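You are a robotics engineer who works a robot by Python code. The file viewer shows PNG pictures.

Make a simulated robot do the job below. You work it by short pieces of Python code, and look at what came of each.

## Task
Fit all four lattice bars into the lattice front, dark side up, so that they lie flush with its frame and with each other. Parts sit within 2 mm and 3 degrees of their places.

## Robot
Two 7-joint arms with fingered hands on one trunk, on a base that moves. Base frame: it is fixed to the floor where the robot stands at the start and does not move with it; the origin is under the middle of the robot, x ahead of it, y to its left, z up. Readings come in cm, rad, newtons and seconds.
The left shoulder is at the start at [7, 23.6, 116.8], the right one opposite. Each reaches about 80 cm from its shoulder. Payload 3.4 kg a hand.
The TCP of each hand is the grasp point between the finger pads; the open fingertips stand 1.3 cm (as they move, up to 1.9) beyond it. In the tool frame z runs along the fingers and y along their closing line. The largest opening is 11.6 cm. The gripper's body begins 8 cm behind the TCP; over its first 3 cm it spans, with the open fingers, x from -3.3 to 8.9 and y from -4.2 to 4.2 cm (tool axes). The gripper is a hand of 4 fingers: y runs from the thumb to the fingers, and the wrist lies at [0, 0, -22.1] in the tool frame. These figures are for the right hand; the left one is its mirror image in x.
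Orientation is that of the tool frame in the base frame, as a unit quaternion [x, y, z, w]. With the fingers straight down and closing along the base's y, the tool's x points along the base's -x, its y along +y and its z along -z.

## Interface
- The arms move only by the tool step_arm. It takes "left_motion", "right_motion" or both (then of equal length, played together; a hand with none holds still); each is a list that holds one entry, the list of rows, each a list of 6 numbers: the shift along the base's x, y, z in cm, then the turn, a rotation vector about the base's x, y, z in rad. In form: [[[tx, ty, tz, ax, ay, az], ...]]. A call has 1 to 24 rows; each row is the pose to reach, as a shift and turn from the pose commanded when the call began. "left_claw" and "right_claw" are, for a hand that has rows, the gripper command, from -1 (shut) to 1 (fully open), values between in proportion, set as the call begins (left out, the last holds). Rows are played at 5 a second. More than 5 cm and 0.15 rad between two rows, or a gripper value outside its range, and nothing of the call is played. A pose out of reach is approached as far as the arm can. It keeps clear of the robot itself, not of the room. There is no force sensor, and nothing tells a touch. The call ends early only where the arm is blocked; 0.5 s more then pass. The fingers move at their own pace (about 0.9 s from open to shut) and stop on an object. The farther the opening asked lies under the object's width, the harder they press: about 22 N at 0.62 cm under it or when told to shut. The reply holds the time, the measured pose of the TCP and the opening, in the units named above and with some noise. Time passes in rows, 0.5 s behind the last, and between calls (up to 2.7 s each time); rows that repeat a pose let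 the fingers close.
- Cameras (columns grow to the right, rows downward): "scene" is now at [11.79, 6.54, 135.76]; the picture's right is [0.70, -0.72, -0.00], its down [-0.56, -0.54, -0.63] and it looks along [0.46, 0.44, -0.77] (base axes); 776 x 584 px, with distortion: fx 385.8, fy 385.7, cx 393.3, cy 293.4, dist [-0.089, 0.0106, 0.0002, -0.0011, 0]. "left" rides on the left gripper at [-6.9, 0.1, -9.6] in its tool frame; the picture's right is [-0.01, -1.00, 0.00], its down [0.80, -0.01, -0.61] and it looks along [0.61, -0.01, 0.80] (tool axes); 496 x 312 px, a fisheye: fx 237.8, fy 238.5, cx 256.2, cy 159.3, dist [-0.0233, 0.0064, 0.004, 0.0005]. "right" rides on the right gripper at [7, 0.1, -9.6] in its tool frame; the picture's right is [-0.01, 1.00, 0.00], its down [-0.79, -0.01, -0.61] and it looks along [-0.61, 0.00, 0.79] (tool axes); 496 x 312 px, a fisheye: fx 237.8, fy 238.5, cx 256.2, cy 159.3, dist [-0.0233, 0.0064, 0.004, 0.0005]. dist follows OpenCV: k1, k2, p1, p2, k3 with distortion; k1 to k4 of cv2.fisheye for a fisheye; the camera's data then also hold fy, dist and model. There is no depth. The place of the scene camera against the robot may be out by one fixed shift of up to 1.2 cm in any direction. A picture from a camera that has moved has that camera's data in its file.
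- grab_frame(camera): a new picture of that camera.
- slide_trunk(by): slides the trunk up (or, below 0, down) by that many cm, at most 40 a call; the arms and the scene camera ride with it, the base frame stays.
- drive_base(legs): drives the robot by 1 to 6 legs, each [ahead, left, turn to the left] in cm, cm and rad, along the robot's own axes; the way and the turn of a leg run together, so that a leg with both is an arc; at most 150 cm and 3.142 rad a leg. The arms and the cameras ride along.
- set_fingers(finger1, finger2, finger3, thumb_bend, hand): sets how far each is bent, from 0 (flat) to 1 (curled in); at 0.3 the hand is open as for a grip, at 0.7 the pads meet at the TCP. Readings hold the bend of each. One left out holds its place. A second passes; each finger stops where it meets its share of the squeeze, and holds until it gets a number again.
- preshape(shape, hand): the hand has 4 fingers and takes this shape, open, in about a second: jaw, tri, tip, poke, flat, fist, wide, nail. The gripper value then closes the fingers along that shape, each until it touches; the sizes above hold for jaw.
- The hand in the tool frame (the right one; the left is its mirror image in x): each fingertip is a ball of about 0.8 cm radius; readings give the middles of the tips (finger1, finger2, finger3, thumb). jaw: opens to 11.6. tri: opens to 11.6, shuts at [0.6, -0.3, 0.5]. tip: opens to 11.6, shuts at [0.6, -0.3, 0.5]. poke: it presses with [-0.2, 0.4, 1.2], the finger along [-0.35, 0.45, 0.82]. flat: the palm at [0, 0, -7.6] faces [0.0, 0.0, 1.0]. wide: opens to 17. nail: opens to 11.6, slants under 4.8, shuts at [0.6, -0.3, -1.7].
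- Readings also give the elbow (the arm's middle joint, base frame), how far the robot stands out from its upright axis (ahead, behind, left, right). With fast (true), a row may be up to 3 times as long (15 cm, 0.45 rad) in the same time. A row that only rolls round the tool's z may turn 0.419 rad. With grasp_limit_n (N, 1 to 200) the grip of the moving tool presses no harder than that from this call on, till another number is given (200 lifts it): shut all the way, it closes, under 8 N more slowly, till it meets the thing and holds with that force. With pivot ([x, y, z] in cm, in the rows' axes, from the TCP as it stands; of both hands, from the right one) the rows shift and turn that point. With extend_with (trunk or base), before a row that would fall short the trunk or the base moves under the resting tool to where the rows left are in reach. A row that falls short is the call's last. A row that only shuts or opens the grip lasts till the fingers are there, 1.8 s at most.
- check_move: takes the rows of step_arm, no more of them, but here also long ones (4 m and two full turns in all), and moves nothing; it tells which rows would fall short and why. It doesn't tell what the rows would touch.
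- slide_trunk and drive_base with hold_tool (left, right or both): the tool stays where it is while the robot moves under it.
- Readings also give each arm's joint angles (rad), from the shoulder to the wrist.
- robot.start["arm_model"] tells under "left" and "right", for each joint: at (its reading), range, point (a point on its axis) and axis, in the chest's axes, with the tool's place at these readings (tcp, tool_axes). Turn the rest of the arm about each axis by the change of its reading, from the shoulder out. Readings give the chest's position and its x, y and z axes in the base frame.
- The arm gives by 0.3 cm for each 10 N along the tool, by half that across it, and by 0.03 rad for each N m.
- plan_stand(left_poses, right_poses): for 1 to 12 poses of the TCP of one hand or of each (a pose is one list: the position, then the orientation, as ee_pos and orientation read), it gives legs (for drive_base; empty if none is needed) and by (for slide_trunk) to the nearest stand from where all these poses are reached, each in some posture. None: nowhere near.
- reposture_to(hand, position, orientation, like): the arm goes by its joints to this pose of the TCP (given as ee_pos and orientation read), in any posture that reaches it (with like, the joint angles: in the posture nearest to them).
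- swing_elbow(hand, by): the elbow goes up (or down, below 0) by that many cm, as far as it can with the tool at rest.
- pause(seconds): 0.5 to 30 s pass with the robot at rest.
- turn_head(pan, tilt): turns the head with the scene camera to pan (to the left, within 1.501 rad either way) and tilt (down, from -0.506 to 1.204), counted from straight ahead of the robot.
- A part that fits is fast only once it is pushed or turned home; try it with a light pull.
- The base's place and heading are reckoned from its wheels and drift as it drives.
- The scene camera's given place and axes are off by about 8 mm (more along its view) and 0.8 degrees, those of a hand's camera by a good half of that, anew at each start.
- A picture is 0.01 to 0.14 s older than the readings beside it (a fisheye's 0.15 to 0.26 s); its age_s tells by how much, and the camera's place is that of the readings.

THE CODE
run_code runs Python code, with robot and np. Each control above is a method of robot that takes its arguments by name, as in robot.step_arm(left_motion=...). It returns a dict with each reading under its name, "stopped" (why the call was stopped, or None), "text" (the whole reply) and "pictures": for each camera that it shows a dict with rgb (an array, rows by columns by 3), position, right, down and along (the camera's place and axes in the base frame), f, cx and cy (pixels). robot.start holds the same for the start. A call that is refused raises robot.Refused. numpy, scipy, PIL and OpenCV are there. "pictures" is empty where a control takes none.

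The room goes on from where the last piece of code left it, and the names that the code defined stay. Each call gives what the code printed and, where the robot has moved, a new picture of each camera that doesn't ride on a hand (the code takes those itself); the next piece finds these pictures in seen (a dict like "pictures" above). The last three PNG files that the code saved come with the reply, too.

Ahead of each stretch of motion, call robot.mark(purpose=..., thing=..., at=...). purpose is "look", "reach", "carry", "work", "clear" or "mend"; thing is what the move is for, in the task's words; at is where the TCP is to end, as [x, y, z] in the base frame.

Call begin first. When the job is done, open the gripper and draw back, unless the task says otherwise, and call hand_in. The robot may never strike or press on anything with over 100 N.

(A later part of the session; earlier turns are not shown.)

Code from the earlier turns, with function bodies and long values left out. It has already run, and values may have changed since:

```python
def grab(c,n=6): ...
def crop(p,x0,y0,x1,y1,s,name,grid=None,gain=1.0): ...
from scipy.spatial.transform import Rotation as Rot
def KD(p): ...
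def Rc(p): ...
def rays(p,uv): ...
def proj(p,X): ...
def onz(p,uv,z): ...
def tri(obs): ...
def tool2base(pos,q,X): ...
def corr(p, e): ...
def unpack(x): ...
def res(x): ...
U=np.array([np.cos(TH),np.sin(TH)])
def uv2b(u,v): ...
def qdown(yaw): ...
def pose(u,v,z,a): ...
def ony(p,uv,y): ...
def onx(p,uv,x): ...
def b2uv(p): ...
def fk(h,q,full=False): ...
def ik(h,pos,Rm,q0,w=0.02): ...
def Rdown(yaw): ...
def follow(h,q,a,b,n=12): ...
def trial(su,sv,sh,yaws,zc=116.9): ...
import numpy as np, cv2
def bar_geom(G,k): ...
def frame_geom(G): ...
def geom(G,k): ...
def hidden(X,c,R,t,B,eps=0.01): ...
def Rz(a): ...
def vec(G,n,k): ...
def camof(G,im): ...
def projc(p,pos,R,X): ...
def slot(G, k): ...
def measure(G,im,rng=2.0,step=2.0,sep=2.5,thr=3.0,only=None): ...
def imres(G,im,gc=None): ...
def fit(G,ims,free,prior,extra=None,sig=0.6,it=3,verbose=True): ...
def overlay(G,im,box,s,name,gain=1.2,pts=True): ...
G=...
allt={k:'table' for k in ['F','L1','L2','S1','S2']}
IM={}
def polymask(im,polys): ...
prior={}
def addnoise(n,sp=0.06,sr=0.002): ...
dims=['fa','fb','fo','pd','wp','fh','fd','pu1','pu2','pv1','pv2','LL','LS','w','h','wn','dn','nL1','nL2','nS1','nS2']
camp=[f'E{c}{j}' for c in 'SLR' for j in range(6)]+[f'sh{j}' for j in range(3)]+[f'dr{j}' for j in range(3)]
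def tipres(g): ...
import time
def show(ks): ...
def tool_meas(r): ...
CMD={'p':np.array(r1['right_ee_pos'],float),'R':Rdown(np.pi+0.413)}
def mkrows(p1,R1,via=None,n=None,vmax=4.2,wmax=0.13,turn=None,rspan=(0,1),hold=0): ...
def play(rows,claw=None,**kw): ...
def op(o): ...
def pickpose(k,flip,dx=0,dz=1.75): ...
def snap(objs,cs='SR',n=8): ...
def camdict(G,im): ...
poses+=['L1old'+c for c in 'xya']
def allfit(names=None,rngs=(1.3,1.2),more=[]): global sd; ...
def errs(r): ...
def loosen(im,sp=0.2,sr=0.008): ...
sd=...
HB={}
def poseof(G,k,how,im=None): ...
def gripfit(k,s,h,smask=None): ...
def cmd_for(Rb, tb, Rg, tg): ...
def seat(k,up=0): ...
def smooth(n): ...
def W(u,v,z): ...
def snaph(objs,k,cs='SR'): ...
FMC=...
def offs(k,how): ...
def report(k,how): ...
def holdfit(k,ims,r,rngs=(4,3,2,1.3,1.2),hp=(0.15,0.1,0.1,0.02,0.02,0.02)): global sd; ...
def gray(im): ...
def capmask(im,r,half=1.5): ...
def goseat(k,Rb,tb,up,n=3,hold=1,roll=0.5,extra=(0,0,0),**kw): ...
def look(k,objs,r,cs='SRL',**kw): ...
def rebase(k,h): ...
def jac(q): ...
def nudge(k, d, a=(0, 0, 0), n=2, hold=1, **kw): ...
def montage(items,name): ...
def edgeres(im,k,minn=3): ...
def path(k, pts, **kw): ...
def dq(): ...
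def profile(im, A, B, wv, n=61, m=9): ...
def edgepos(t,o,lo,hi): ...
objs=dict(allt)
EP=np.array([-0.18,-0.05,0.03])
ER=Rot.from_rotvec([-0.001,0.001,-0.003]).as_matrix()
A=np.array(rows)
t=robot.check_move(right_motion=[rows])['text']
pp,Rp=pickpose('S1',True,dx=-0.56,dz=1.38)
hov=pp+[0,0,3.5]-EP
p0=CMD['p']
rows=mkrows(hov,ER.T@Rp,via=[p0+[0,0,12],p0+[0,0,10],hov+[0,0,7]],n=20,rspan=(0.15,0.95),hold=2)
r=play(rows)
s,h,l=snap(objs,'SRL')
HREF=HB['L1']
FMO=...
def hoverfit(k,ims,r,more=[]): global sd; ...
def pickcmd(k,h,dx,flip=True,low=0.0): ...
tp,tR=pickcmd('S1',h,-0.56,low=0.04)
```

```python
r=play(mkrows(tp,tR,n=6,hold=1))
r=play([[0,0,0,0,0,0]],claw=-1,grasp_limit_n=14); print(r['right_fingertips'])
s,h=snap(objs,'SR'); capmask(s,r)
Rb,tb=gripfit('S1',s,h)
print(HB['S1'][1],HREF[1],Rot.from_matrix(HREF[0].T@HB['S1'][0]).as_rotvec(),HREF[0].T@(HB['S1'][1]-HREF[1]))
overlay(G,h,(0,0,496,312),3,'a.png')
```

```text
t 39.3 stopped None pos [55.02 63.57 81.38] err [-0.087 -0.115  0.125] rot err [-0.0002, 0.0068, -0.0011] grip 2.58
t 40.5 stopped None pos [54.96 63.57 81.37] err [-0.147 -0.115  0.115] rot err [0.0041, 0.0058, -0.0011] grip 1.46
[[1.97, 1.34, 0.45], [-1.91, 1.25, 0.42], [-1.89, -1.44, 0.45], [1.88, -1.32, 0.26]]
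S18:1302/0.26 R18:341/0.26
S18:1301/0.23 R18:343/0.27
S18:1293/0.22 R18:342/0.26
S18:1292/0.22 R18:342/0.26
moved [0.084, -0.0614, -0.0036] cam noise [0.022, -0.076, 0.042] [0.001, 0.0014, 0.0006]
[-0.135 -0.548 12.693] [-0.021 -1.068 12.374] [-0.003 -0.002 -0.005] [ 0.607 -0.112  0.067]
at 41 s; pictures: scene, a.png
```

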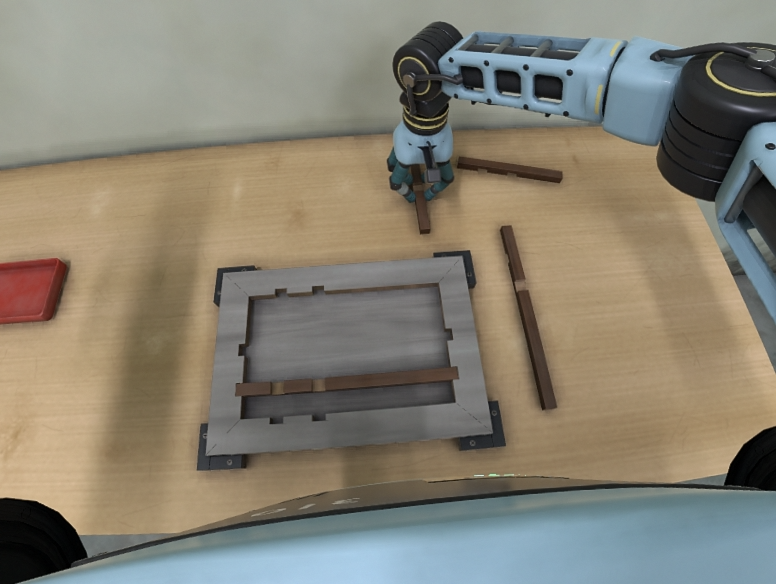

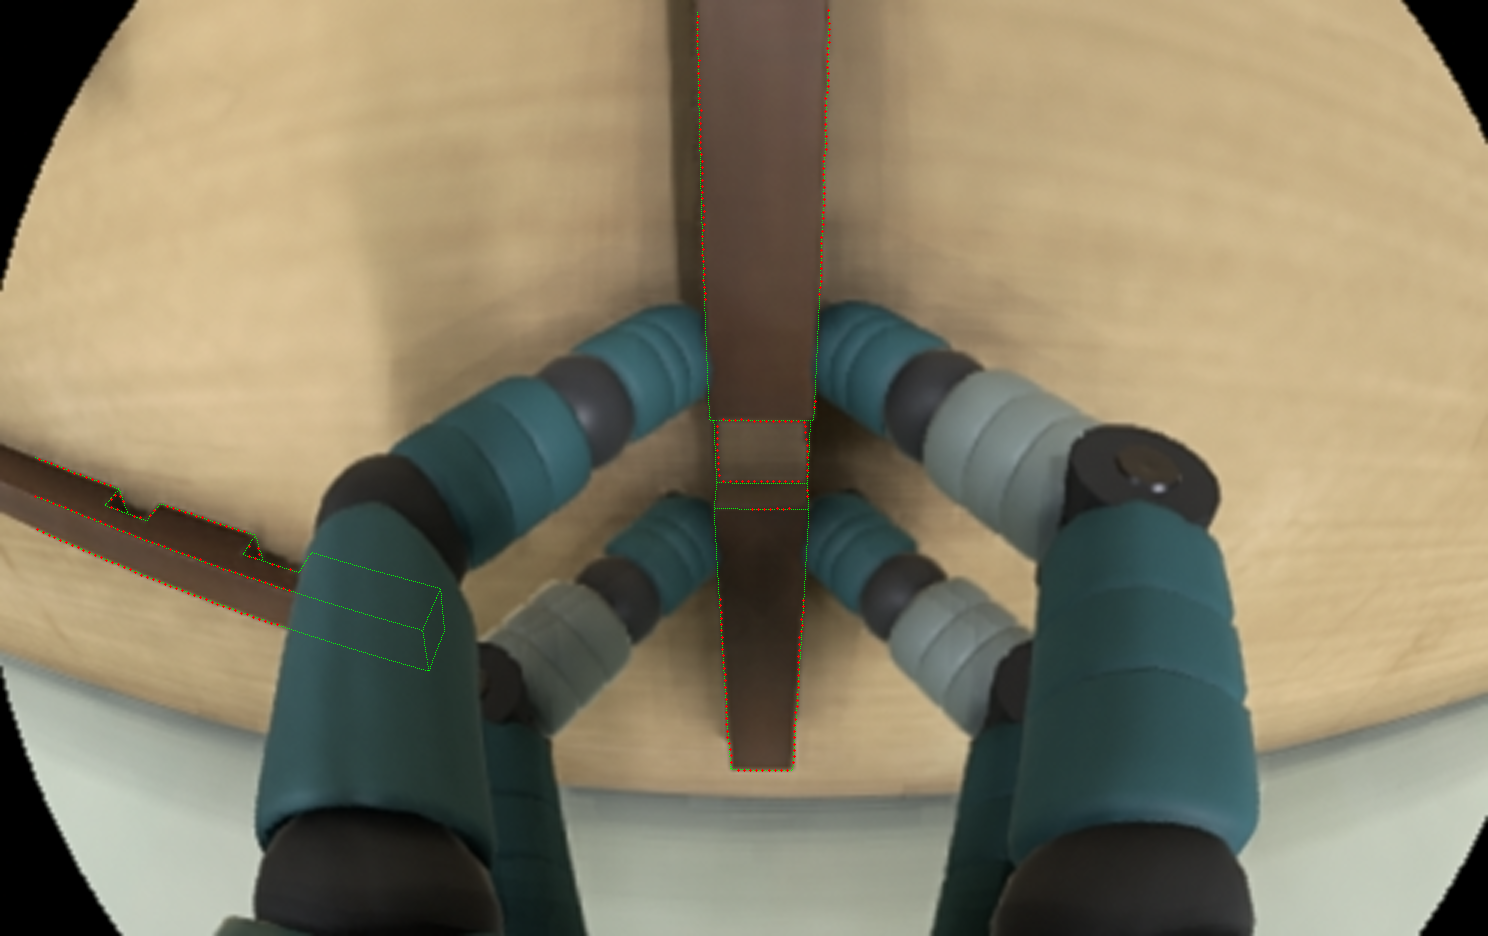

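```python
def goal(k,along,lead,pitch,yaw=0,side=0):
    # mm and mrad; lead = height of the notched end over the frame top
    L=(G['LL'] if k[0]=='L' else G['LS'])/2; Rg,tg=seat(k)
    up=G['fd']+lead/10+pitch/1000*L
    return Rg@Rot.from_rotvec([0,pitch/1000,yaw/1000]).as_matrix(),tg+Rg@[along/10,side/10,up]
def seatjac(k,q):
    J=jac(q); Sx=(Rz(-0.413)@seat(k)[0]).T; Js=np.r_[Sx@J[:3],Sx@J[3:]]; return Js,np.linalg.pinv(Js)
Rg,tg=goal('S1',-11,16,25); tp,tR=cmd_for(Rb,tb,Rg,tg); p0=CMD['p']
rows=mkrows(tp,tR,via=[p0+[0,0,12],p0+[0,0,9],tp+np.r_[U*4,6]],n=24,turn=1)
rv=np.array(rows[-1][3:]); tot=np.linalg.norm(rv); inc=np.r_[0.005,0.04,0.1,[0.1485]*19,0.11,0.05]; inc*=tot/inc.sum(); print(tot,inc.max())
def Rz_path(R1,frac):
    D=R1@CMD['R'].T; yaw=np.arctan2(D[1,0],D[0,0]); yaw=yaw+2*np.pi if yaw*rv[2]<0 and abs(yaw)>2 else yaw; T=Rot.from_matrix(D@Rz(-yaw)).as_rotvec()
    return [(Rot.from_rotvec(T*f)*Rot.from_rotvec([0,0,yaw*f])).as_rotvec() for f in frac]
for row,a in zip(rows,Rz_path(tR,np.cumsum(inc)/tot)): row[3:]=map(float,a)
A=np.array(rows); print(np.c_[b2uv(A[:,:3]+p0),A[:,2]+p0[2],A[:,5]].round(2).tolist())
t=robot.check_move(right_motion=[rows])['text']; print(t)
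qe,e=ik('right',Rz(-0.413)@(tp-np.array(r['chest position'])),Rz(-0.413)@tR,np.array([1.45,-0.3,-1.85,1.5,-1.7,1.3,0.2])); print(qe,e)
Js,Ji=seatjac('S1',qe); print('dq per cm along/side/up, per rad roll/pitch/yaw'); print(Ji.T)
```

```text
3.1243509008286035 0.1483979238039493
[[75.61, 37.09, 81.37, 0.0], [75.61, 37.09, 81.76, 0.04], [75.61, 37.09, 82.46, 0.14], [75.6, 37.1, 83.49, 0.29], [75.55, 37.15, 84.85, 0.44], [75.38, 37.32, 86.53, 0.59], [74.78, 37.89, 88.33, 0.74], [73.47, 39.15, 89.64, 0.89], [71.72, 40.8, 90.29, 1.04], [69.78, 42.62, 90.58, 1.18], [67.73, 44.51, 90.67, 1.33], [65.61, 46.43, 90.63, 1.48], [63.48, 48.33, 90.49, 1.63], [61.39, 50.17, 90.27, 1.78], [59.36, 51.89, 89.98, 1.93], [57.46, 53.46, 89.62, 2.07], [55.7, 54.84, 89.2, 2.22], [54.15, 55.99, 88.7, 2.37], [52.82, 56.89, 88.16, 2.52], [51.76, 57.52, 87.57, 2.67], [50.98, 57.88, 87.0, 2.82], [50.5, 58.03, 86.52, 2.96], [50.26, 58.07, 86.21, 3.07], [50.2, 58.07, 86.12, 3.12]]
every row is in reach
right fingertips at the last pose, as now bent (base frame): [[25.6, 72.6, 85.7], [22.1, 71.1, 85.7], [21.1, 73.5, 85.7], [24.5, 74.9, 85.8]]
[ 1.513 -0.201 -1.792  1.559 -1.64   1.365  0.186] 3.213011250399002e-06
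dq per cm along/side/up, per rad roll/pitch/yaw
[[ 0.001 -0.004 -0.002  0.028 -0.005  0.     0.033]
 [ 0.006  0.036 -0.003  0.046 -0.004 -0.004  0.011]
 [ 0.016  0.005  0.019  0.01   0.014  0.016  0.001]
 [ 0.069 -0.834 -0.073 -1.027  0.512  0.878 -0.286]
 [ 0.359 -0.175 -0.296  0.61  -0.765 -0.103  0.946]
 [ 0.017  0.01  -0.012  0.016  0.011 -0.031 -0.995]]
at 41 s; pictures: scene
```

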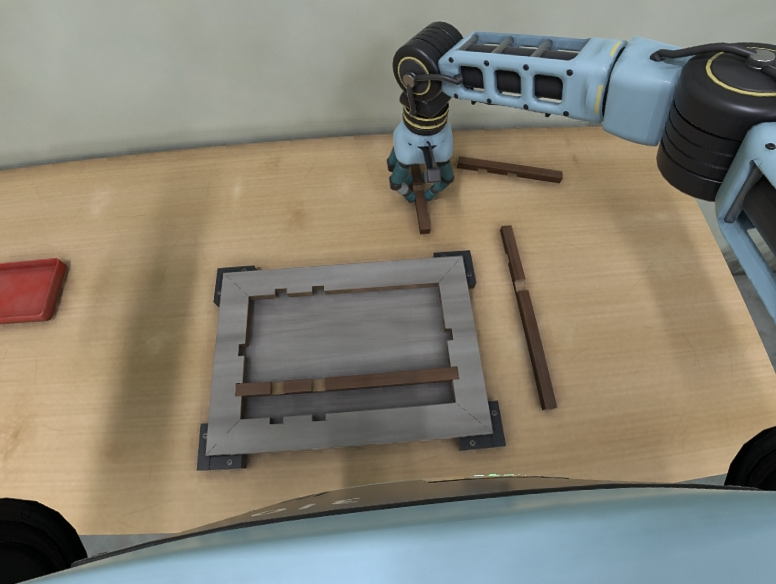

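```python
robot.mark(purpose='carry',thing='short lattice bar with one notch up and one down',at=[*map(float,seat('S1')[1]+[0.5,0.2,1.35])])
r=play(rows)
r=nudge('S1',[5,0,-9],n=3,hold=3); print(r['right_joint angles'],r['right_fingertips'])
ims,Rb,tb=look('S1',objs,r); s,h,l=ims
overlay(G,h,(0,0,496,312),3,'a.png'); overlay(G,s,(180,230,500,480),4,'b.png'); overlay(G,l,(330,0,496,180),6,'c.png')
```

```text
t 45.8 stopped None pos [23.41 73.07 86.03] err [-0.107  0.004 -0.088] rot err [0.002, 0.0003, -0.0062] grip 1.45
t 47.1 stopped None pos [22.82 72.77 85.17] err [-0.238 -0.099 -0.048] rot err [0.002, 0.0003, -0.0062] grip 1.45
[1.539, -0.208, -1.833, 1.587, -1.627, 1.316, 0.222] [[1.97, 1.34, 0.45], [-1.91, 1.25, 0.42], [-1.89, -1.44, 0.45], [1.88, -1.32, 0.26]]
S19:918/0.21 R19:603/0.28 L19:253/0.18
in-hand shift [-0.0557, -0.018, 0.1004, -0.005, 0.0056, -0.0007] sd [0.0236, 0.0122, 0.0256, 0.0105, 0.0022, 0.0007]
S1: along -8.22 side 0.24 up 24.45 mm; roll,pitch,yaw [-13.4  30.8  -6.9] mrad; notched end side -0.39 up 21.66; other end side 0.86 up 27.24
at 47 s; pictures: scene, a.png, b.png, c.png
```

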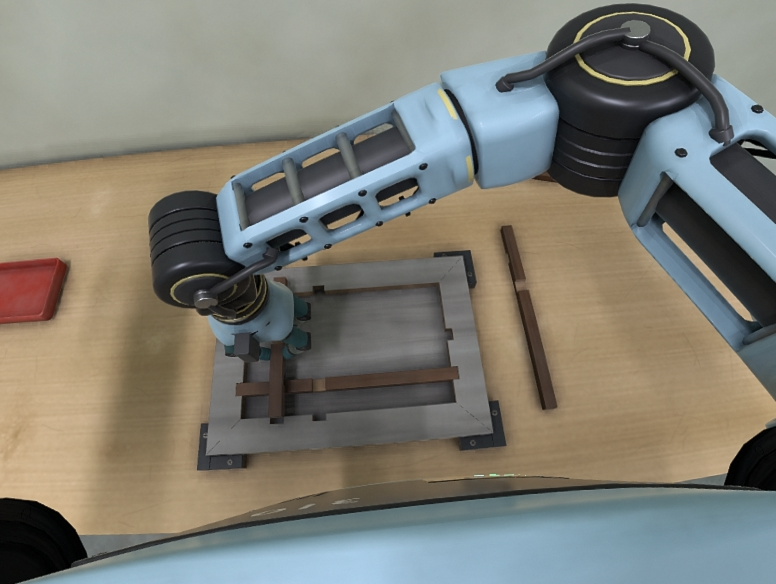

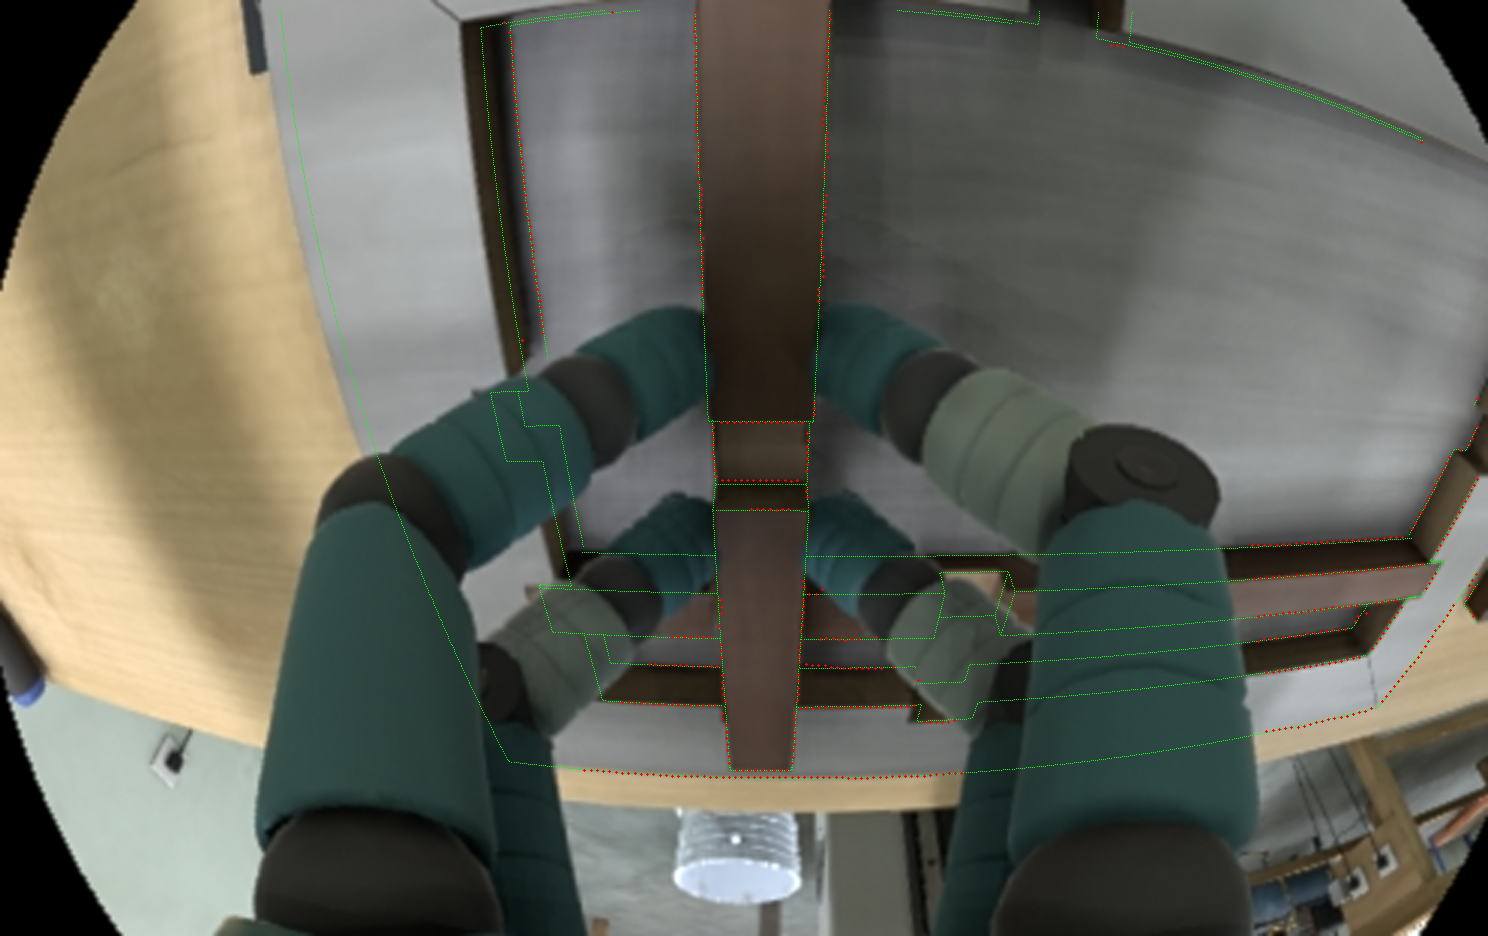

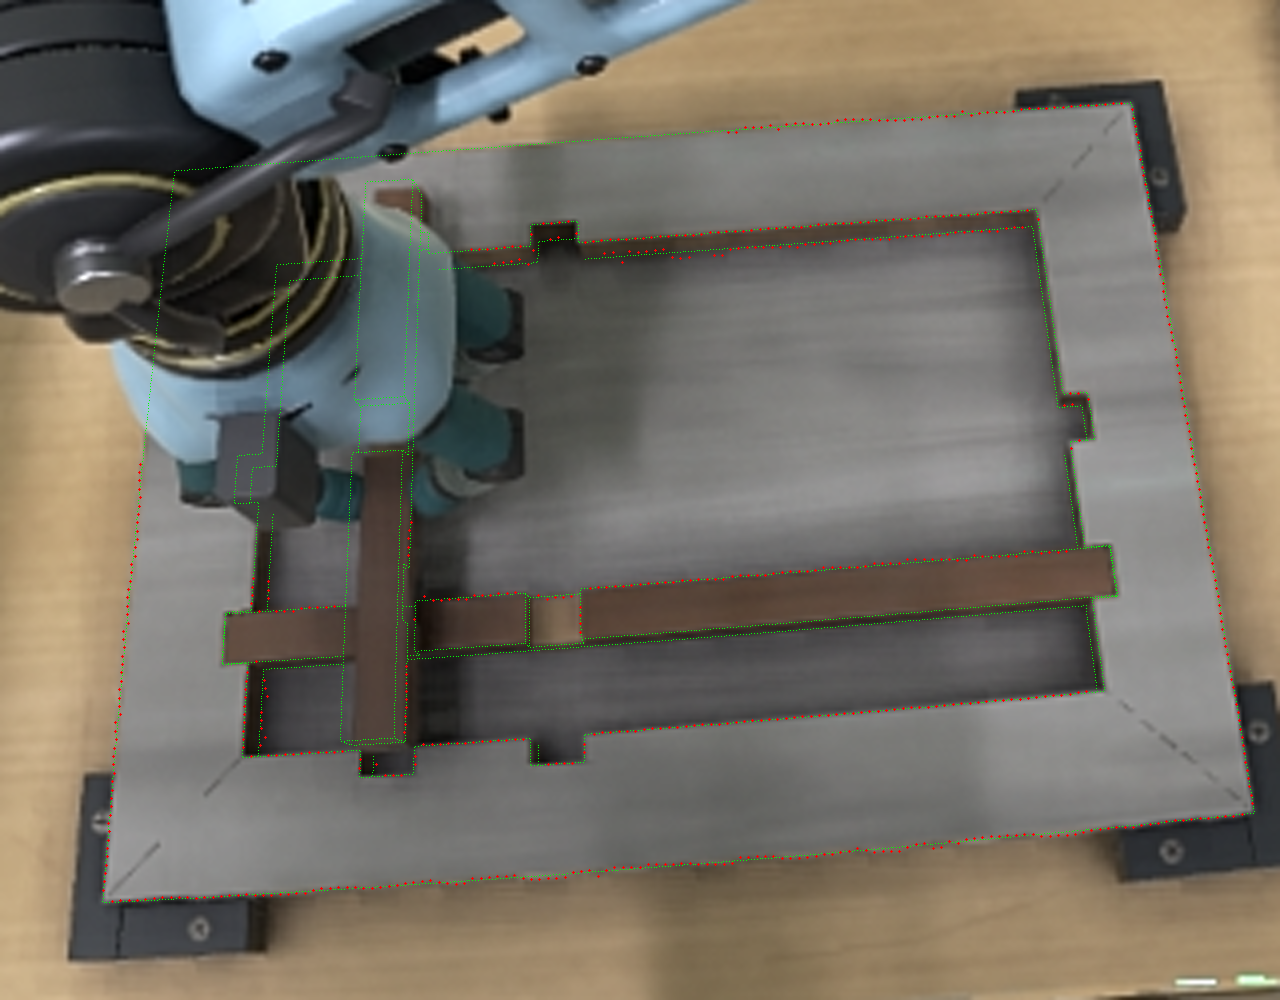

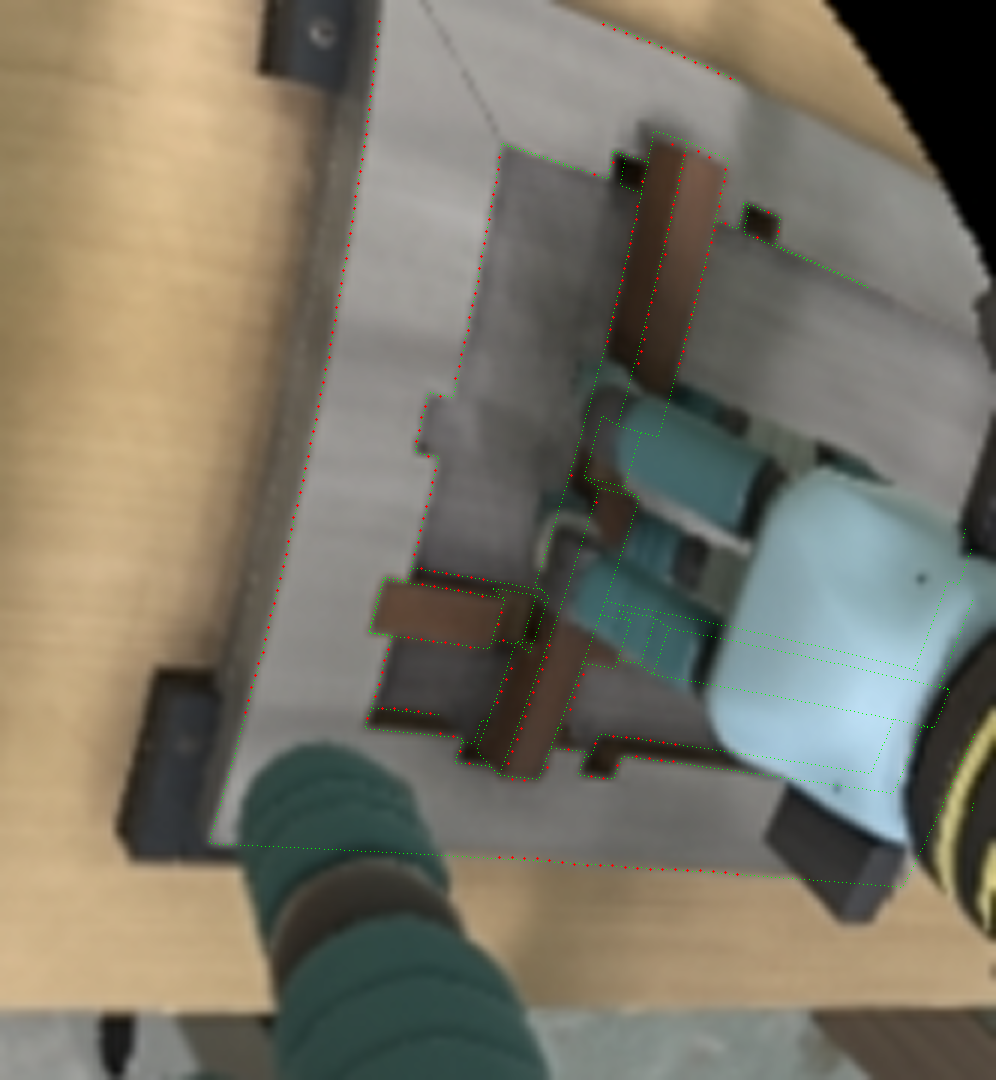

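```python
def score(ims):
    return sum(float((im['m']['w']*np.exp(-0.5*(imres(G,im)/0.35)**2)).sum()) for im in ims)
def multistart(k,ims,r,offsets=((0,0,0),(.3,0,0),(-.3,0,0),(0,.3,0),(0,-.3,0),(0,0,.25),(0,0,-.25))):
    h=[i for i in ims if i['cam']=='R'][0]; keys=[f"n{im['id']}_{j}" for im in ims for j in range(6)]+[f"h{h['id']}_{j}" for j in range(6)]
    best=None; polymask(h,FMC); addnoise(h['id'],0.25,0.004); hk=keys[-6:]
    for j,n in enumerate(hk): prior[n]=(0,(0.1,0.1,0.05,0.01,0.01,0.02)[j])
    Rg=seat(k)[0]
    for o in offsets:
        for n in keys: G[n]=0.
        for j,v in enumerate(Rc(h['p']).T@Rg@np.array(o,float)): G[f"n{h['id']}_{j}"]=v
        for rng in (4,3,2,1.3):
            measure(G,h,rng=rng,sep=2.2); fit(G,[h],[f"n{h['id']}_{j}" for j in range(6)]+hk,prior,it=1,verbose=False)
        sc=score([h]); print(o,round(sc),end='; ')
        if best is None or sc>best[0]: best=(sc,{n:G[n] for n in keys})
    G.update(best[1]); print()
    return holdfit(k,ims,r,rngs=(2,1.5,1.2))
Rb,tb=multistart('S1',ims,r)
for n in ims: print(n['id'],np.round(Rc(n['p'])@vec(G,'n'+n['id']+'_',3),3).tolist(),np.round(vec(G,'n'+n['id']+'_',6)[3:],4).tolist())
overlay(G,h,(0,0,496,312),3,'a.png'); overlay(G,s,(200,260,350,440),6,'b.png'); overlay(G,l,(380,0,496,150),7,'c.png')
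```

```text
(0, 0, 0) 396; (0.3, 0, 0) 319; (-0.3, 0, 0) 395; (0, 0.3, 0) 491; (0, -0.3, 0) 396; (0, 0, 0.25) 395; (0, 0, -0.25) 491; 
S19:954/0.21 R19:733/0.24 L19:254/0.14
in-hand shift [-0.0334, -0.0181, 0.0674, -0.0037, 0.0038, -0.0006] sd [0.0199, 0.0126, 0.0203, 0.0105, 0.002, 0.0007]
S1: along -6.42 side 3.07 up 22.23 mm; roll,pitch,yaw [-11.5  22.4  -6. ] mrad; notched end side 2.53 up 20.19; other end side 3.61 up 24.26
S19 [0.018, -0.09, -0.063] [0.0005, -0.0011, 0.0]
R19 [0.013, -0.232, -0.159] [-0.0011, -0.0006, -0.0012]
L19 [0.023, -0.022, 0.08] [-0.0001, 0.0007, 0.0007]
at 47 s; pictures: a.png, b.png, c.png
```

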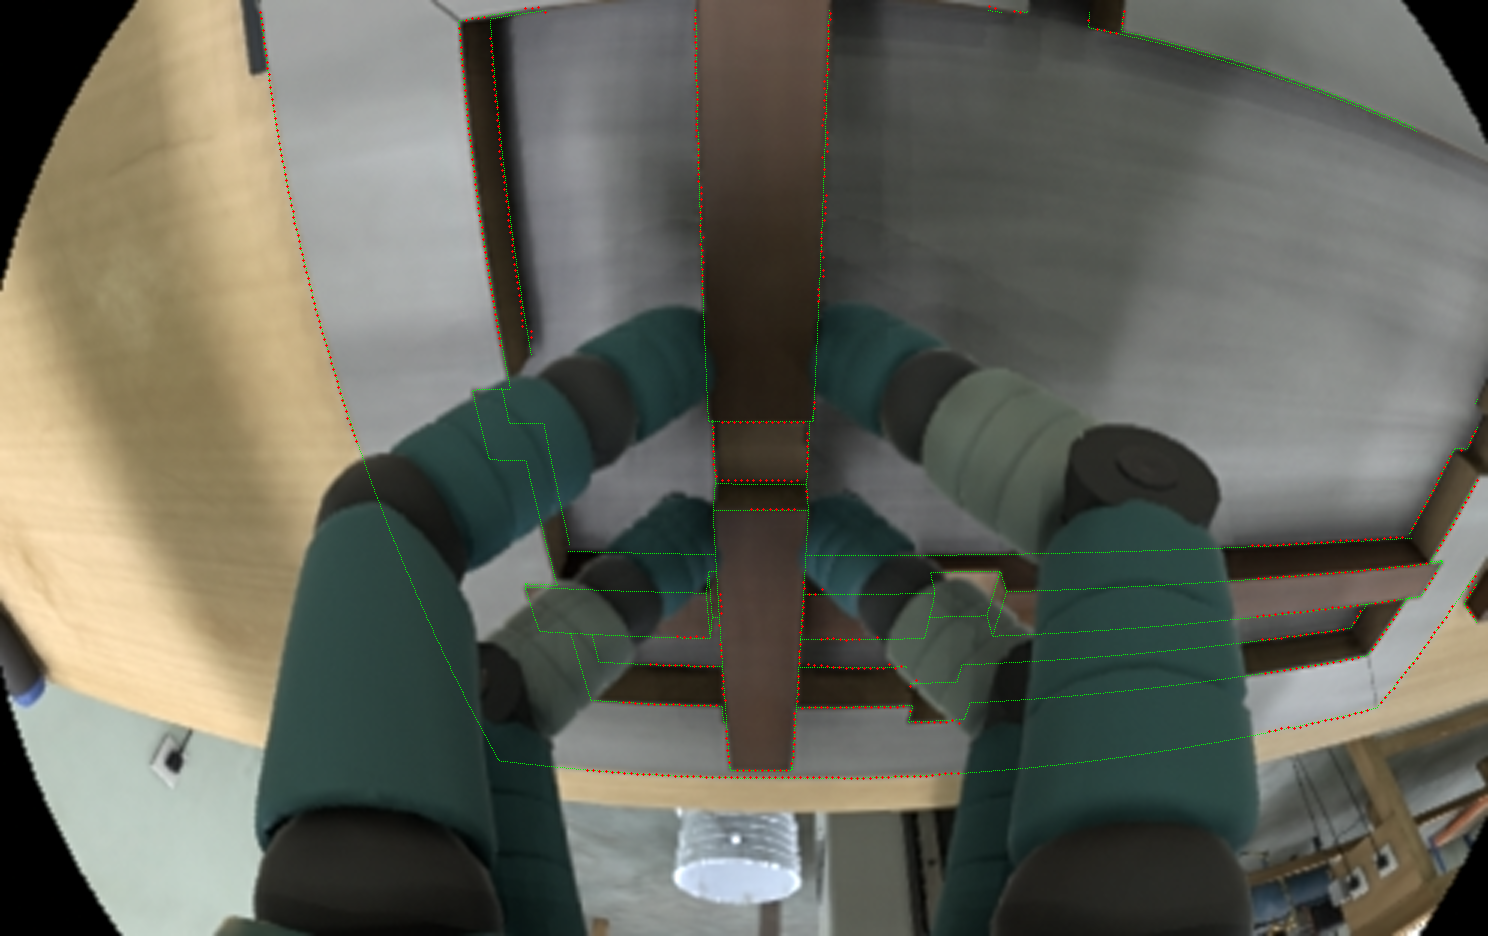

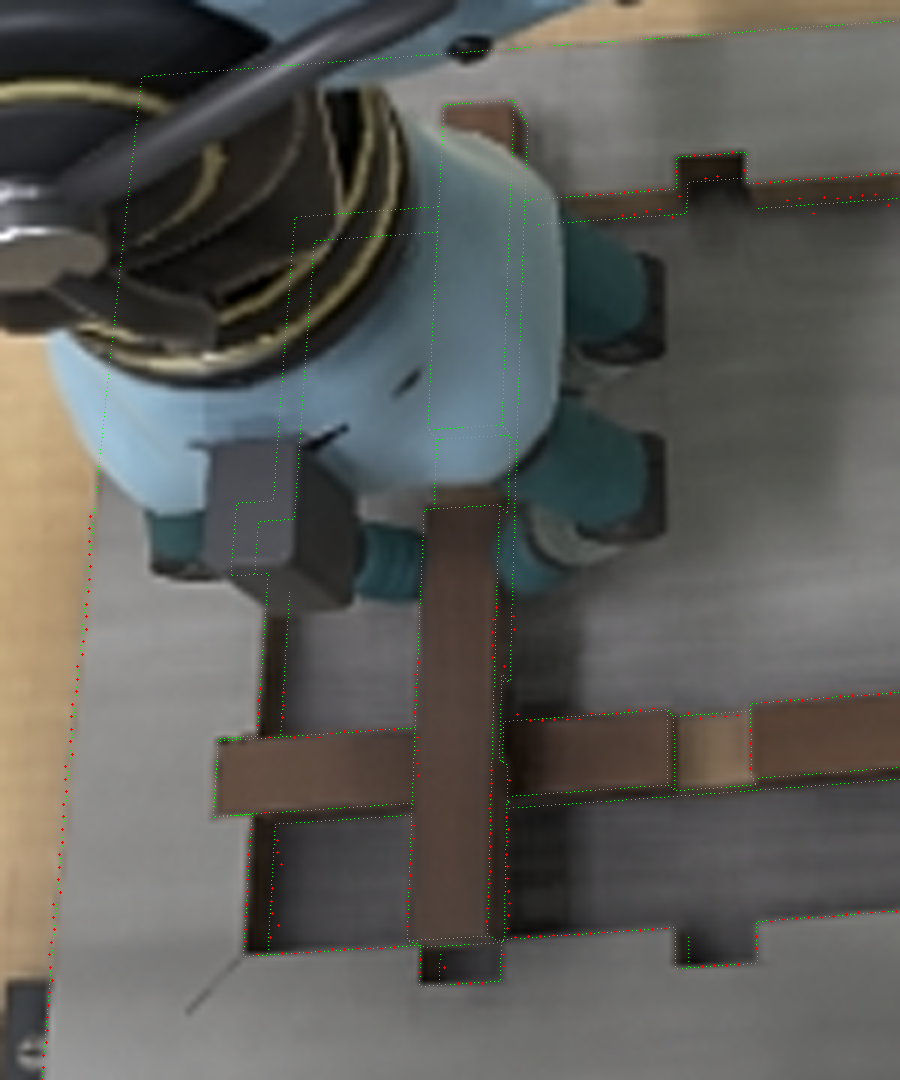

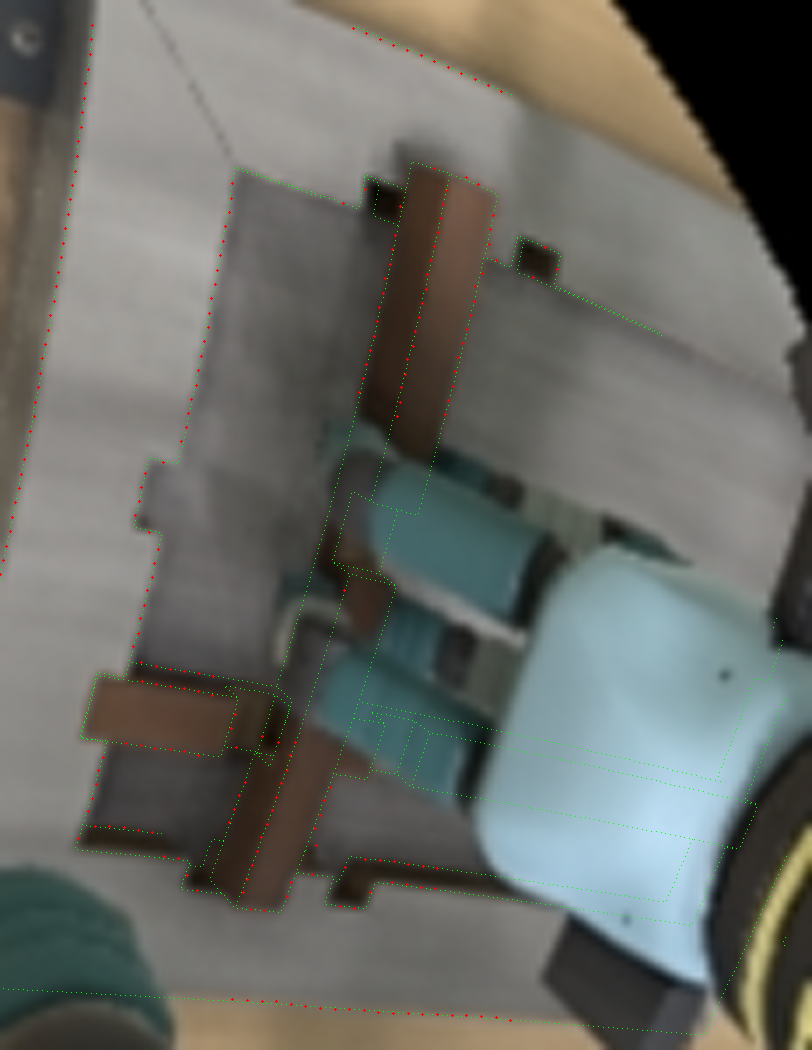

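```python
r=path('S1',[[2.3,0,-1,0,0,0],[2.5,-1.5,-2.5,0,0,3]]+[[2.5,-2.9,-4.2,0,0,6]]*4); dq()
def look(k,objs,r,cs='SRL',prev=None):
    ims=snaph(objs,k,cs)
    Rb,tb=multistart(k,ims,r,offsets=((0,0,0),(0,.25,-.1),(0,-.25,0),(0,0,-.25),(0,0,.2)))
    return ims,Rb,tb
ims,Rb,tb=look('S1',objs,r); s,h,l=ims
```

```text
t 48.4 stopped None pos [22.56 72.96 84.8 ] err [-0.154 -0.077  0.002] rot err [-0.0005, 0.0018, -0.002] grip 1.46
dq [-0.008 -0.012 -0.007 -0.014 -0.003 -0.004 -0.007]
(0, 0, 0) 388; (0, 0.25, -0.1) 484; (0, -0.25, 0) 389; (0, 0, -0.25) 484; (0, 0, 0.2) 389; 
S20:940/0.21 R20:711/0.22 L20:241/0.14
in-hand shift [-0.0331, -0.0197, 0.0751, -0.004, 0.0042, -0.0005] sd [0.0206, 0.0126, 0.0215, 0.0106, 0.002, 0.0007]
S1: along -4.29 side 0.75 up 17.97 mm; roll,pitch,yaw [-10.   21.2   3.6] mrad; notched end side 1.07 up 16.04; other end side 0.43 up 19.90
at 48 s; pictures: scene
```

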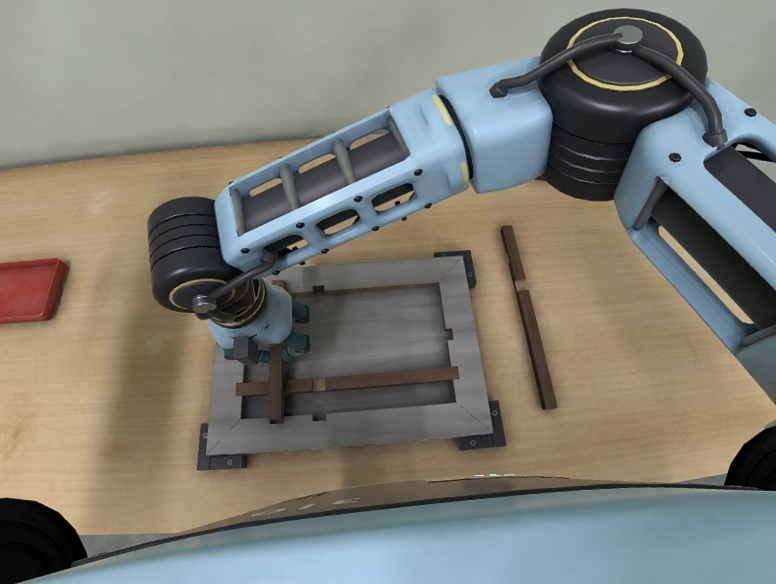

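```python
names=['S0','L0','R0','S1','L1','R1','S2','R3','S4','R4','R5','S5','R7','S12','R12','R14','S16','R16','S17','R17','L17','R18','S19','R19','L19','S20','R20','L20']
more=['L1gR4'+c for c in 'xya']+['S1gR18'+c for c in 'xya']+[f'L1in_{j}' for j in range(6)]+[f'h{n}_{j}' for n in ('R5','R7','R12','R14','R16','R19','R20') for j in range(6)]
Gbak=dict(G); t0=time.time(); allfit(names,rngs=(1.2,),more=more); print(time.time()-t0)
show(dims);show(poses[:4]);show(camp);show(['biasS','biasL','biasR'])
report('L1','L1in'); report('L1',IM['R16']['objs']['L1']); Rb,tb=report('S1',h['objs']['S1'])
edgeres(h,'F'); edgeres(h,'S1'); edgeres(s,'S1')
```

```text
S0:897/0.13 L0:435/0.16 R0:236/0.14 S1:1501/0.15 L1:262/0.14 R1:208/0.16 S2:1501/0.15 R3:477/0.22 S4:1427/0.17 R4:443/0.24 R5:759/0.16 S5:614/0.19 R7:761/0.16 S12:674/0.18 R12:747/0.18 R14:739/0.19 S16:622/0.19 R16:776/0.18 S17:1297/0.20 R17:342/0.27 L17:334/0.14 R18:342/0.21 S19:954/0.20 R19:733/0.21 L19:254/0.12 S20:940/0.19 R20:711/0.21 L20:241/0.12
15.070114850997925
fa=8.300±0.011, fb=13.290±0.017, fo=4.015±0.006, pd=0.824±0.005, wp=1.650±0.012, fh=3.036±0.020, fd=1.401±0.005, pu1=-4.581±0.017, pu2=0.622±0.012, pv1=8.782±0.016, pv2=3.573±0.012, LL=28.166±0.040, LS=18.162±0.037, w=1.584±0.003, h=1.316±0.006, wn=1.700±0.009, dn=0.720±0.007, nL1=8.860±0.021, nL2=3.655±0.017, nS1=4.584±0.080, nS2=-0.574±0.019
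zt=79.992±0.072, Fx=25.235±0.043, Fy=64.492±0.041, Fa=0.405±0.001
ES0=-1.422±0.186, ES1=-0.738±0.283, ES2=2.110±0.440, ES3=0.006±0.001, ES4=-0.002±0.001, ES5=-0.011±0.001, EL0=0.245±0.068, EL1=-0.890±0.072, EL2=0.373±0.077, EL3=0.002±0.001, EL4=0.001±0.001, EL5=-0.002±0.001, ER0=0.256±0.042, ER1=-0.152±0.050, ER2=0.456±0.062, ER3=-0.002±0.001, ER4=-0.010±0.001, ER5=0.001±0.001, sh0=0.025±0.126, sh1=0.183±0.188, sh2=-0.236±0.505, dr0=0.484±0.092, dr1=0.067±0.077, dr2=0.006±0.001
biasS=0.009±0.010, biasL=0.003±0.020, biasR=-0.040±0.017
L1: along -0.11 side -0.11 up 1.13 mm; roll,pitch,yaw [-14.6   0.6   2.7] mrad; notched end side 0.28 up 1.04; other end side -0.49 up 1.22
L1: along -0.67 side 0.00 up 0.74 mm; roll,pitch,yaw [8.7 0.5 0.8] mrad; notched end side 0.11 up 0.68; other end side -0.11 up 0.81
S1: along -4.48 side 0.63 up 18.02 mm; roll,pitch,yaw [-11.1  21.1   4.4] mrad; notched end side 1.02 up 16.11; other end side 0.23 up 19.93
  R20 F [-8.3, -13.29, 3.04]->[-5.41, -13.29, 3.04] n=9 px -0.05 y -0.14mm(0.4) z +0.07mm(0.8) str 50
  R20 F [-8.3, -13.29, 1.63]->[-5.41, -13.29, 1.63] n=3 px +0.00 y +0.00mm(0.4) z -0.00mm(0.7) str 14
  R20 F [-3.76, -13.29, 3.04]->[-0.2, -13.29, 3.04] n=10 px -0.05 y -0.12mm(0.4) z +0.06mm(0.8) str 39
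  R20 F [-3.76, -13.29, 1.63]->[-0.2, -13.29, 1.63] n=14 px +0.05 y +0.12mm(0.4) z -0.07mm(0.8) str 20
  R20 F [8.3, -13.29, 1.63]->[8.3, 2.75, 1.63] n=5 px +0.04 x -0.03mm(1.7) z -0.42mm(0.1) str 17
  R20 F [8.3, 13.29, 3.04]->[1.45, 13.29, 3.04] n=55 px -0.01 y +0.01mm(1.9) z +0.02mm(0.8) str 46
  R20 F [8.3, 13.29, 1.63]->[1.45, 13.29, 1.63] n=51 px -0.44 y +0.25mm(1.7) z +0.66mm(0.7) str 5
  R20 F [-8.3, 13.29, 3.04]->[-8.3, 9.61, 3.04] n=17 px -0.06 x -0.09mm(0.7) z +0.06mm(1.0) str 26
  R20 F [-8.3, 13.29, 1.63]->[-8.3, 9.61, 1.63] n=12 px -0.01 x -0.02mm(0.7) z +0.01mm(0.9) str 18
  R20 F [-8.3, 7.96, 3.04]->[-8.3, 4.4, 3.04] n=18 px -0.11 x -0.16mm(0.7) z +0.11mm(1.0) str 23
  R20 F [-8.3, 7.96, 1.63]->[-8.3, 4.4, 1.63] n=17 px -0.22 x -0.30mm(0.7) z +0.23mm(0.9) str 14
  R20 F [-9.12, 4.4, 3.04]->[-9.12, 2.75, 3.04] n=7 px -0.01 x -0.02mm(0.6) z +0.01mm(1.0) str 25
  R20 F [-9.12, 4.4, 1.63]->[-9.12, 2.75, 1.63] n=3 px +0.35 x +0.53mm(0.7) z -0.39mm(0.9) str 4
  R20 F [-8.3, 2.75, 3.04]->[-8.3, -13.29, 3.04] n=17 px -0.07 x -0.12mm(0.5) z +0.08mm(0.8) str 53
  R20 F [-8.3, 2.75, 1.63]->[-8.3, -13.29, 1.63] n=15 px +0.02 x +0.04mm(0.6) z -0.03mm(0.7) str 18
  R20 F [-12.32, -17.31, 3.04]->[12.32, -17.31, 3.04] n=20 px -0.16 y -0.56mm(0.3) z +0.24mm(0.7) str 7
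  R20 F [12.32, 17.31, 3.04]->[-12.32, 17.31, 3.04] n=72 px -0.04 y +0.03mm(1.3) z +0.04mm(1.1) str 11
  R20 F [-12.32, 17.31, 3.04]->[-12.32, -17.31, 3.04] n=78 px +0.15 x +0.31mm(0.5) z -0.17mm(0.9) str 15
  R20 S1 [9.08, -0.79, 1.32]->[0.28, -0.79, 1.32] n=13 px +0.04 y -0.03mm(1.5) z +0.27mm(0.1) str 15
  R20 S1 [9.08, 0.79, 1.32]->[0.28, 0.79, 1.32] n=24 px -0.16 y +0.11mm(1.6) z +1.35mm(0.1) str 15
  R20 S1 [9.08, -0.79, 1.32]->[9.08, 0.79, 1.32] n=9 px +0.00 x -0.01mm(0.6) z -0.00mm(1.1) str 28
  R20 S1 [0.28, -0.79, 1.32]->[0.28, 0.79, 1.32] n=7 px -0.62 x +0.40mm(1.5) z +0.48mm(1.3) str 4
  R20 S1 [0.28, -0.79, 0.6]->[-1.42, -0.79, 0.6] n=9 px +0.10 y -0.05mm(2.0) z +0.56mm(0.2) str 12
  R20 S1 [0.28, 0.79, 0.6]->[-1.42, 0.79, 0.6] n=7 px +0.16 y -0.08mm(2.0) z -1.09mm(0.1) str 9
  R20 S1 [0.28, -0.79, 0.6]->[0.28, 0.79, 0.6] n=12 px +0.48 x -0.32mm(1.5) z -0.41mm(1.2) str 8
  R20 S1 [-1.42, -0.79, 1.32]->[-9.08, -0.79, 1.32] n=46 px -0.04 y +0.01mm(2.7) z -0.14mm(0.3) str 8
  R20 S1 [-1.42, 0.79, 1.32]->[-9.08, 0.79, 1.32] n=41 px +0.06 y -0.02mm(2.7) z -0.29mm(0.2) str 5
  R20 S1 [-1.42, -0.79, 1.32]->[-1.42, 0.79, 1.32] n=14 px -0.15 x +0.08mm(1.9) z +0.12mm(1.2) str 9
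  S20 S1 [9.08, -0.79, 1.32]->[0.28, -0.79, 1.32] n=18 px -0.10 y +0.12mm(0.8) z -0.41mm(0.2) str 5
  S20 S1 [9.08, 0.79, 1.32]->[0.28, 0.79, 1.32] n=18 px +0.14 y -0.17mm(0.8) z +0.68mm(0.2) str 13
  S20 S1 [5.43, 0.79, 0.0]->[9.08, 0.79, 0.0] n=9 px +0.14 y +0.18mm(0.8) z -0.71mm(0.2) str 9
at 48 s; pictures: none, as the robot has not moved
```

```python
robot.mark(purpose='work',thing='short lattice bar with one notch up and one down',at=[*map(float,seat('S1')[1]+[0.5,0.2,1.35])])
r=path('S1',[[0,-0.7,-0.6,0,0,0],[0,-1.0,-1.5,0,0,0],[0,-1.0,-2.8,0,0,0]]+[[0,-1.0,-3.8,0,0,0]]*4); dq()
ims,Rb,tb=look('S1',objs,r); s,h,l=ims
```

```text
t 49.9 stopped None pos [22.51 73.04 84.45] err [-0.164 -0.089  0.032] rot err [-0.0005, 0.0018, -0.002] grip 1.46
dq [-0.009 -0.009 -0.007 -0.011 -0.005 -0.005  0.   ]
(0, 0, 0) 509; (0, 0.25, -0.1) 390; (0, -0.25, 0) 328; (0, 0, -0.25) 509; (0, 0, 0.2) 509; 
S21:943/0.19 R21:718/0.18 L21:243/0.13
in-hand shift [-0.0442, -0.006, 0.0657, 0.0025, 0.0039, 0.003] sd [0.0219, 0.0151, 0.0218, 0.012, 0.0021, 0.0007]
S1: along -3.61 side -1.05 up 14.08 mm; roll,pitch,yaw [-3.8 21.2  9.1] mrad; notched end side -0.23 up 12.16; other end side -1.88 up 16.01
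at 50 s; pictures: scene
```

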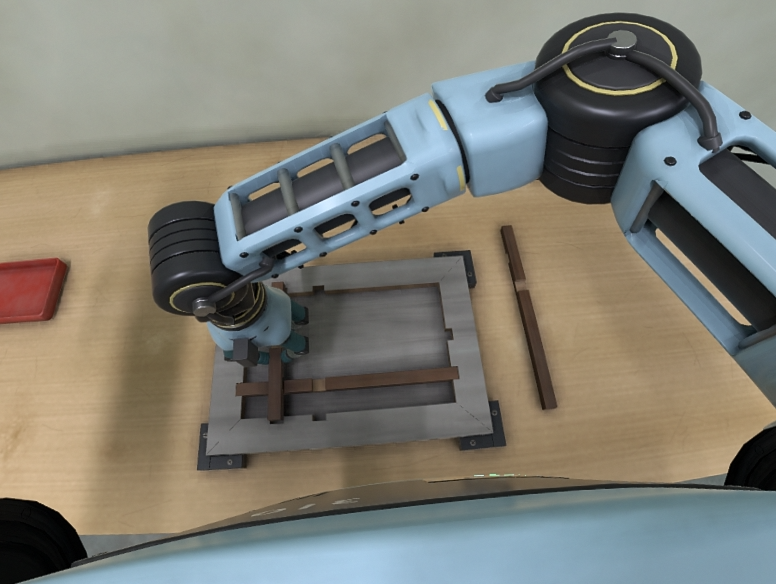

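```python
r=path('S1',[[1.4,0.4,-0.3,0,0,-2],[3.2,0.9,-0.6,0,0,-4]]+[[4.2,1.2,-0.9,0,0,-5]]*4); dq()
ims,Rb,tb=look('S1',objs,r); s,h,l=ims
```

```text
t 51.2 stopped None pos [22.09 72.91 84.23] err [-0.245  0.057 -0.098] rot err [-0.0005, 0.0018, 0.0006] grip 1.46
dq [ 0.002  0.    -0.001  0.014 -0.004 -0.001  0.014]
(0, 0, 0) 554; (0, 0.25, -0.1) 554; (0, -0.25, 0) 422; (0, 0, -0.25) 554; (0, 0, 0.2) 554; 
S22:914/0.20 R22:778/0.19 L22:234/0.13
in-hand shift [-0.0395, -0.0092, 0.0616, -0.0003, 0.004, 0.0013] sd [0.0217, 0.0152, 0.0217, 0.0121, 0.002, 0.0007]
S1: along -0.19 side -0.25 up 13.65 mm; roll,pitch,yaw [-6.8 21.8  5.1] mrad; notched end side 0.22 up 11.67; other end side -0.71 up 15.63
at 51 s; pictures: scene
```

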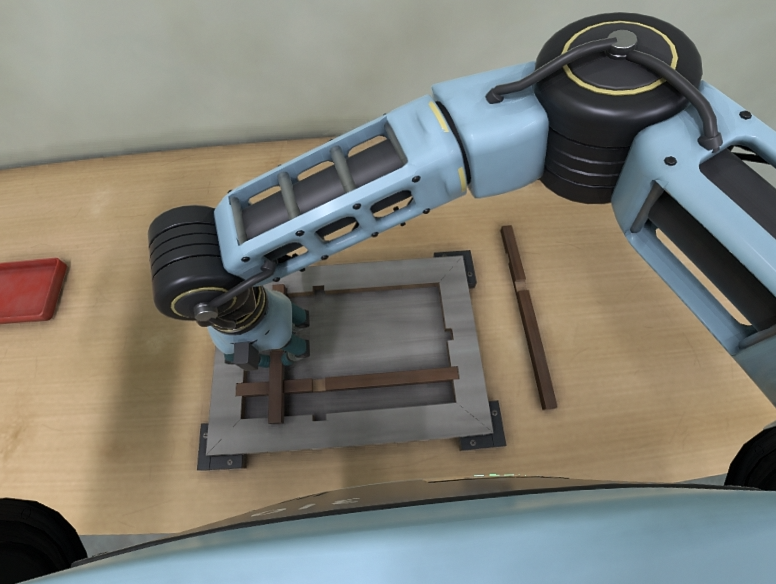

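```python
r=path('S1',[[0.5,0.25,-0.8,0,0,-2],[0.6,0.4,-1.8,0,0,-3],[0.6,0.55,-2.7,0,0,-3.5]]+[[0.6,0.75,-3.0,0,0,-4]]*4); dq()
ims,Rb,tb=look('S1',objs,r); s,h,l=ims
```

```text
t 52.7 stopped None pos [22.19 72.8  83.96] err [-0.12   0.04  -0.068] rot err [0.0, -0.0001, -0.0013] grip 1.47
dq [-0.006  0.    -0.007 -0.002 -0.003 -0.004  0.008]
(0, 0, 0) 561; (0, 0.25, -0.1) 562; (0, -0.25, 0) 561; (0, 0, -0.25) 561; (0, 0, 0.2) 561; 
S23:898/0.20 R23:795/0.19 L23:229/0.14
in-hand shift [-0.0636, -0.0196, 0.0653, 0.0022, 0.0122, 0.0034] sd [0.0226, 0.0145, 0.0219, 0.0117, 0.0021, 0.0007]
S1: along -0.35 side 0.28 up 11.48 mm; roll,pitch,yaw [-3.4 30.2 -0.6] mrad; notched end side 0.23 up 8.74; other end side 0.34 up 14.22
at 53 s; pictures: scene
```

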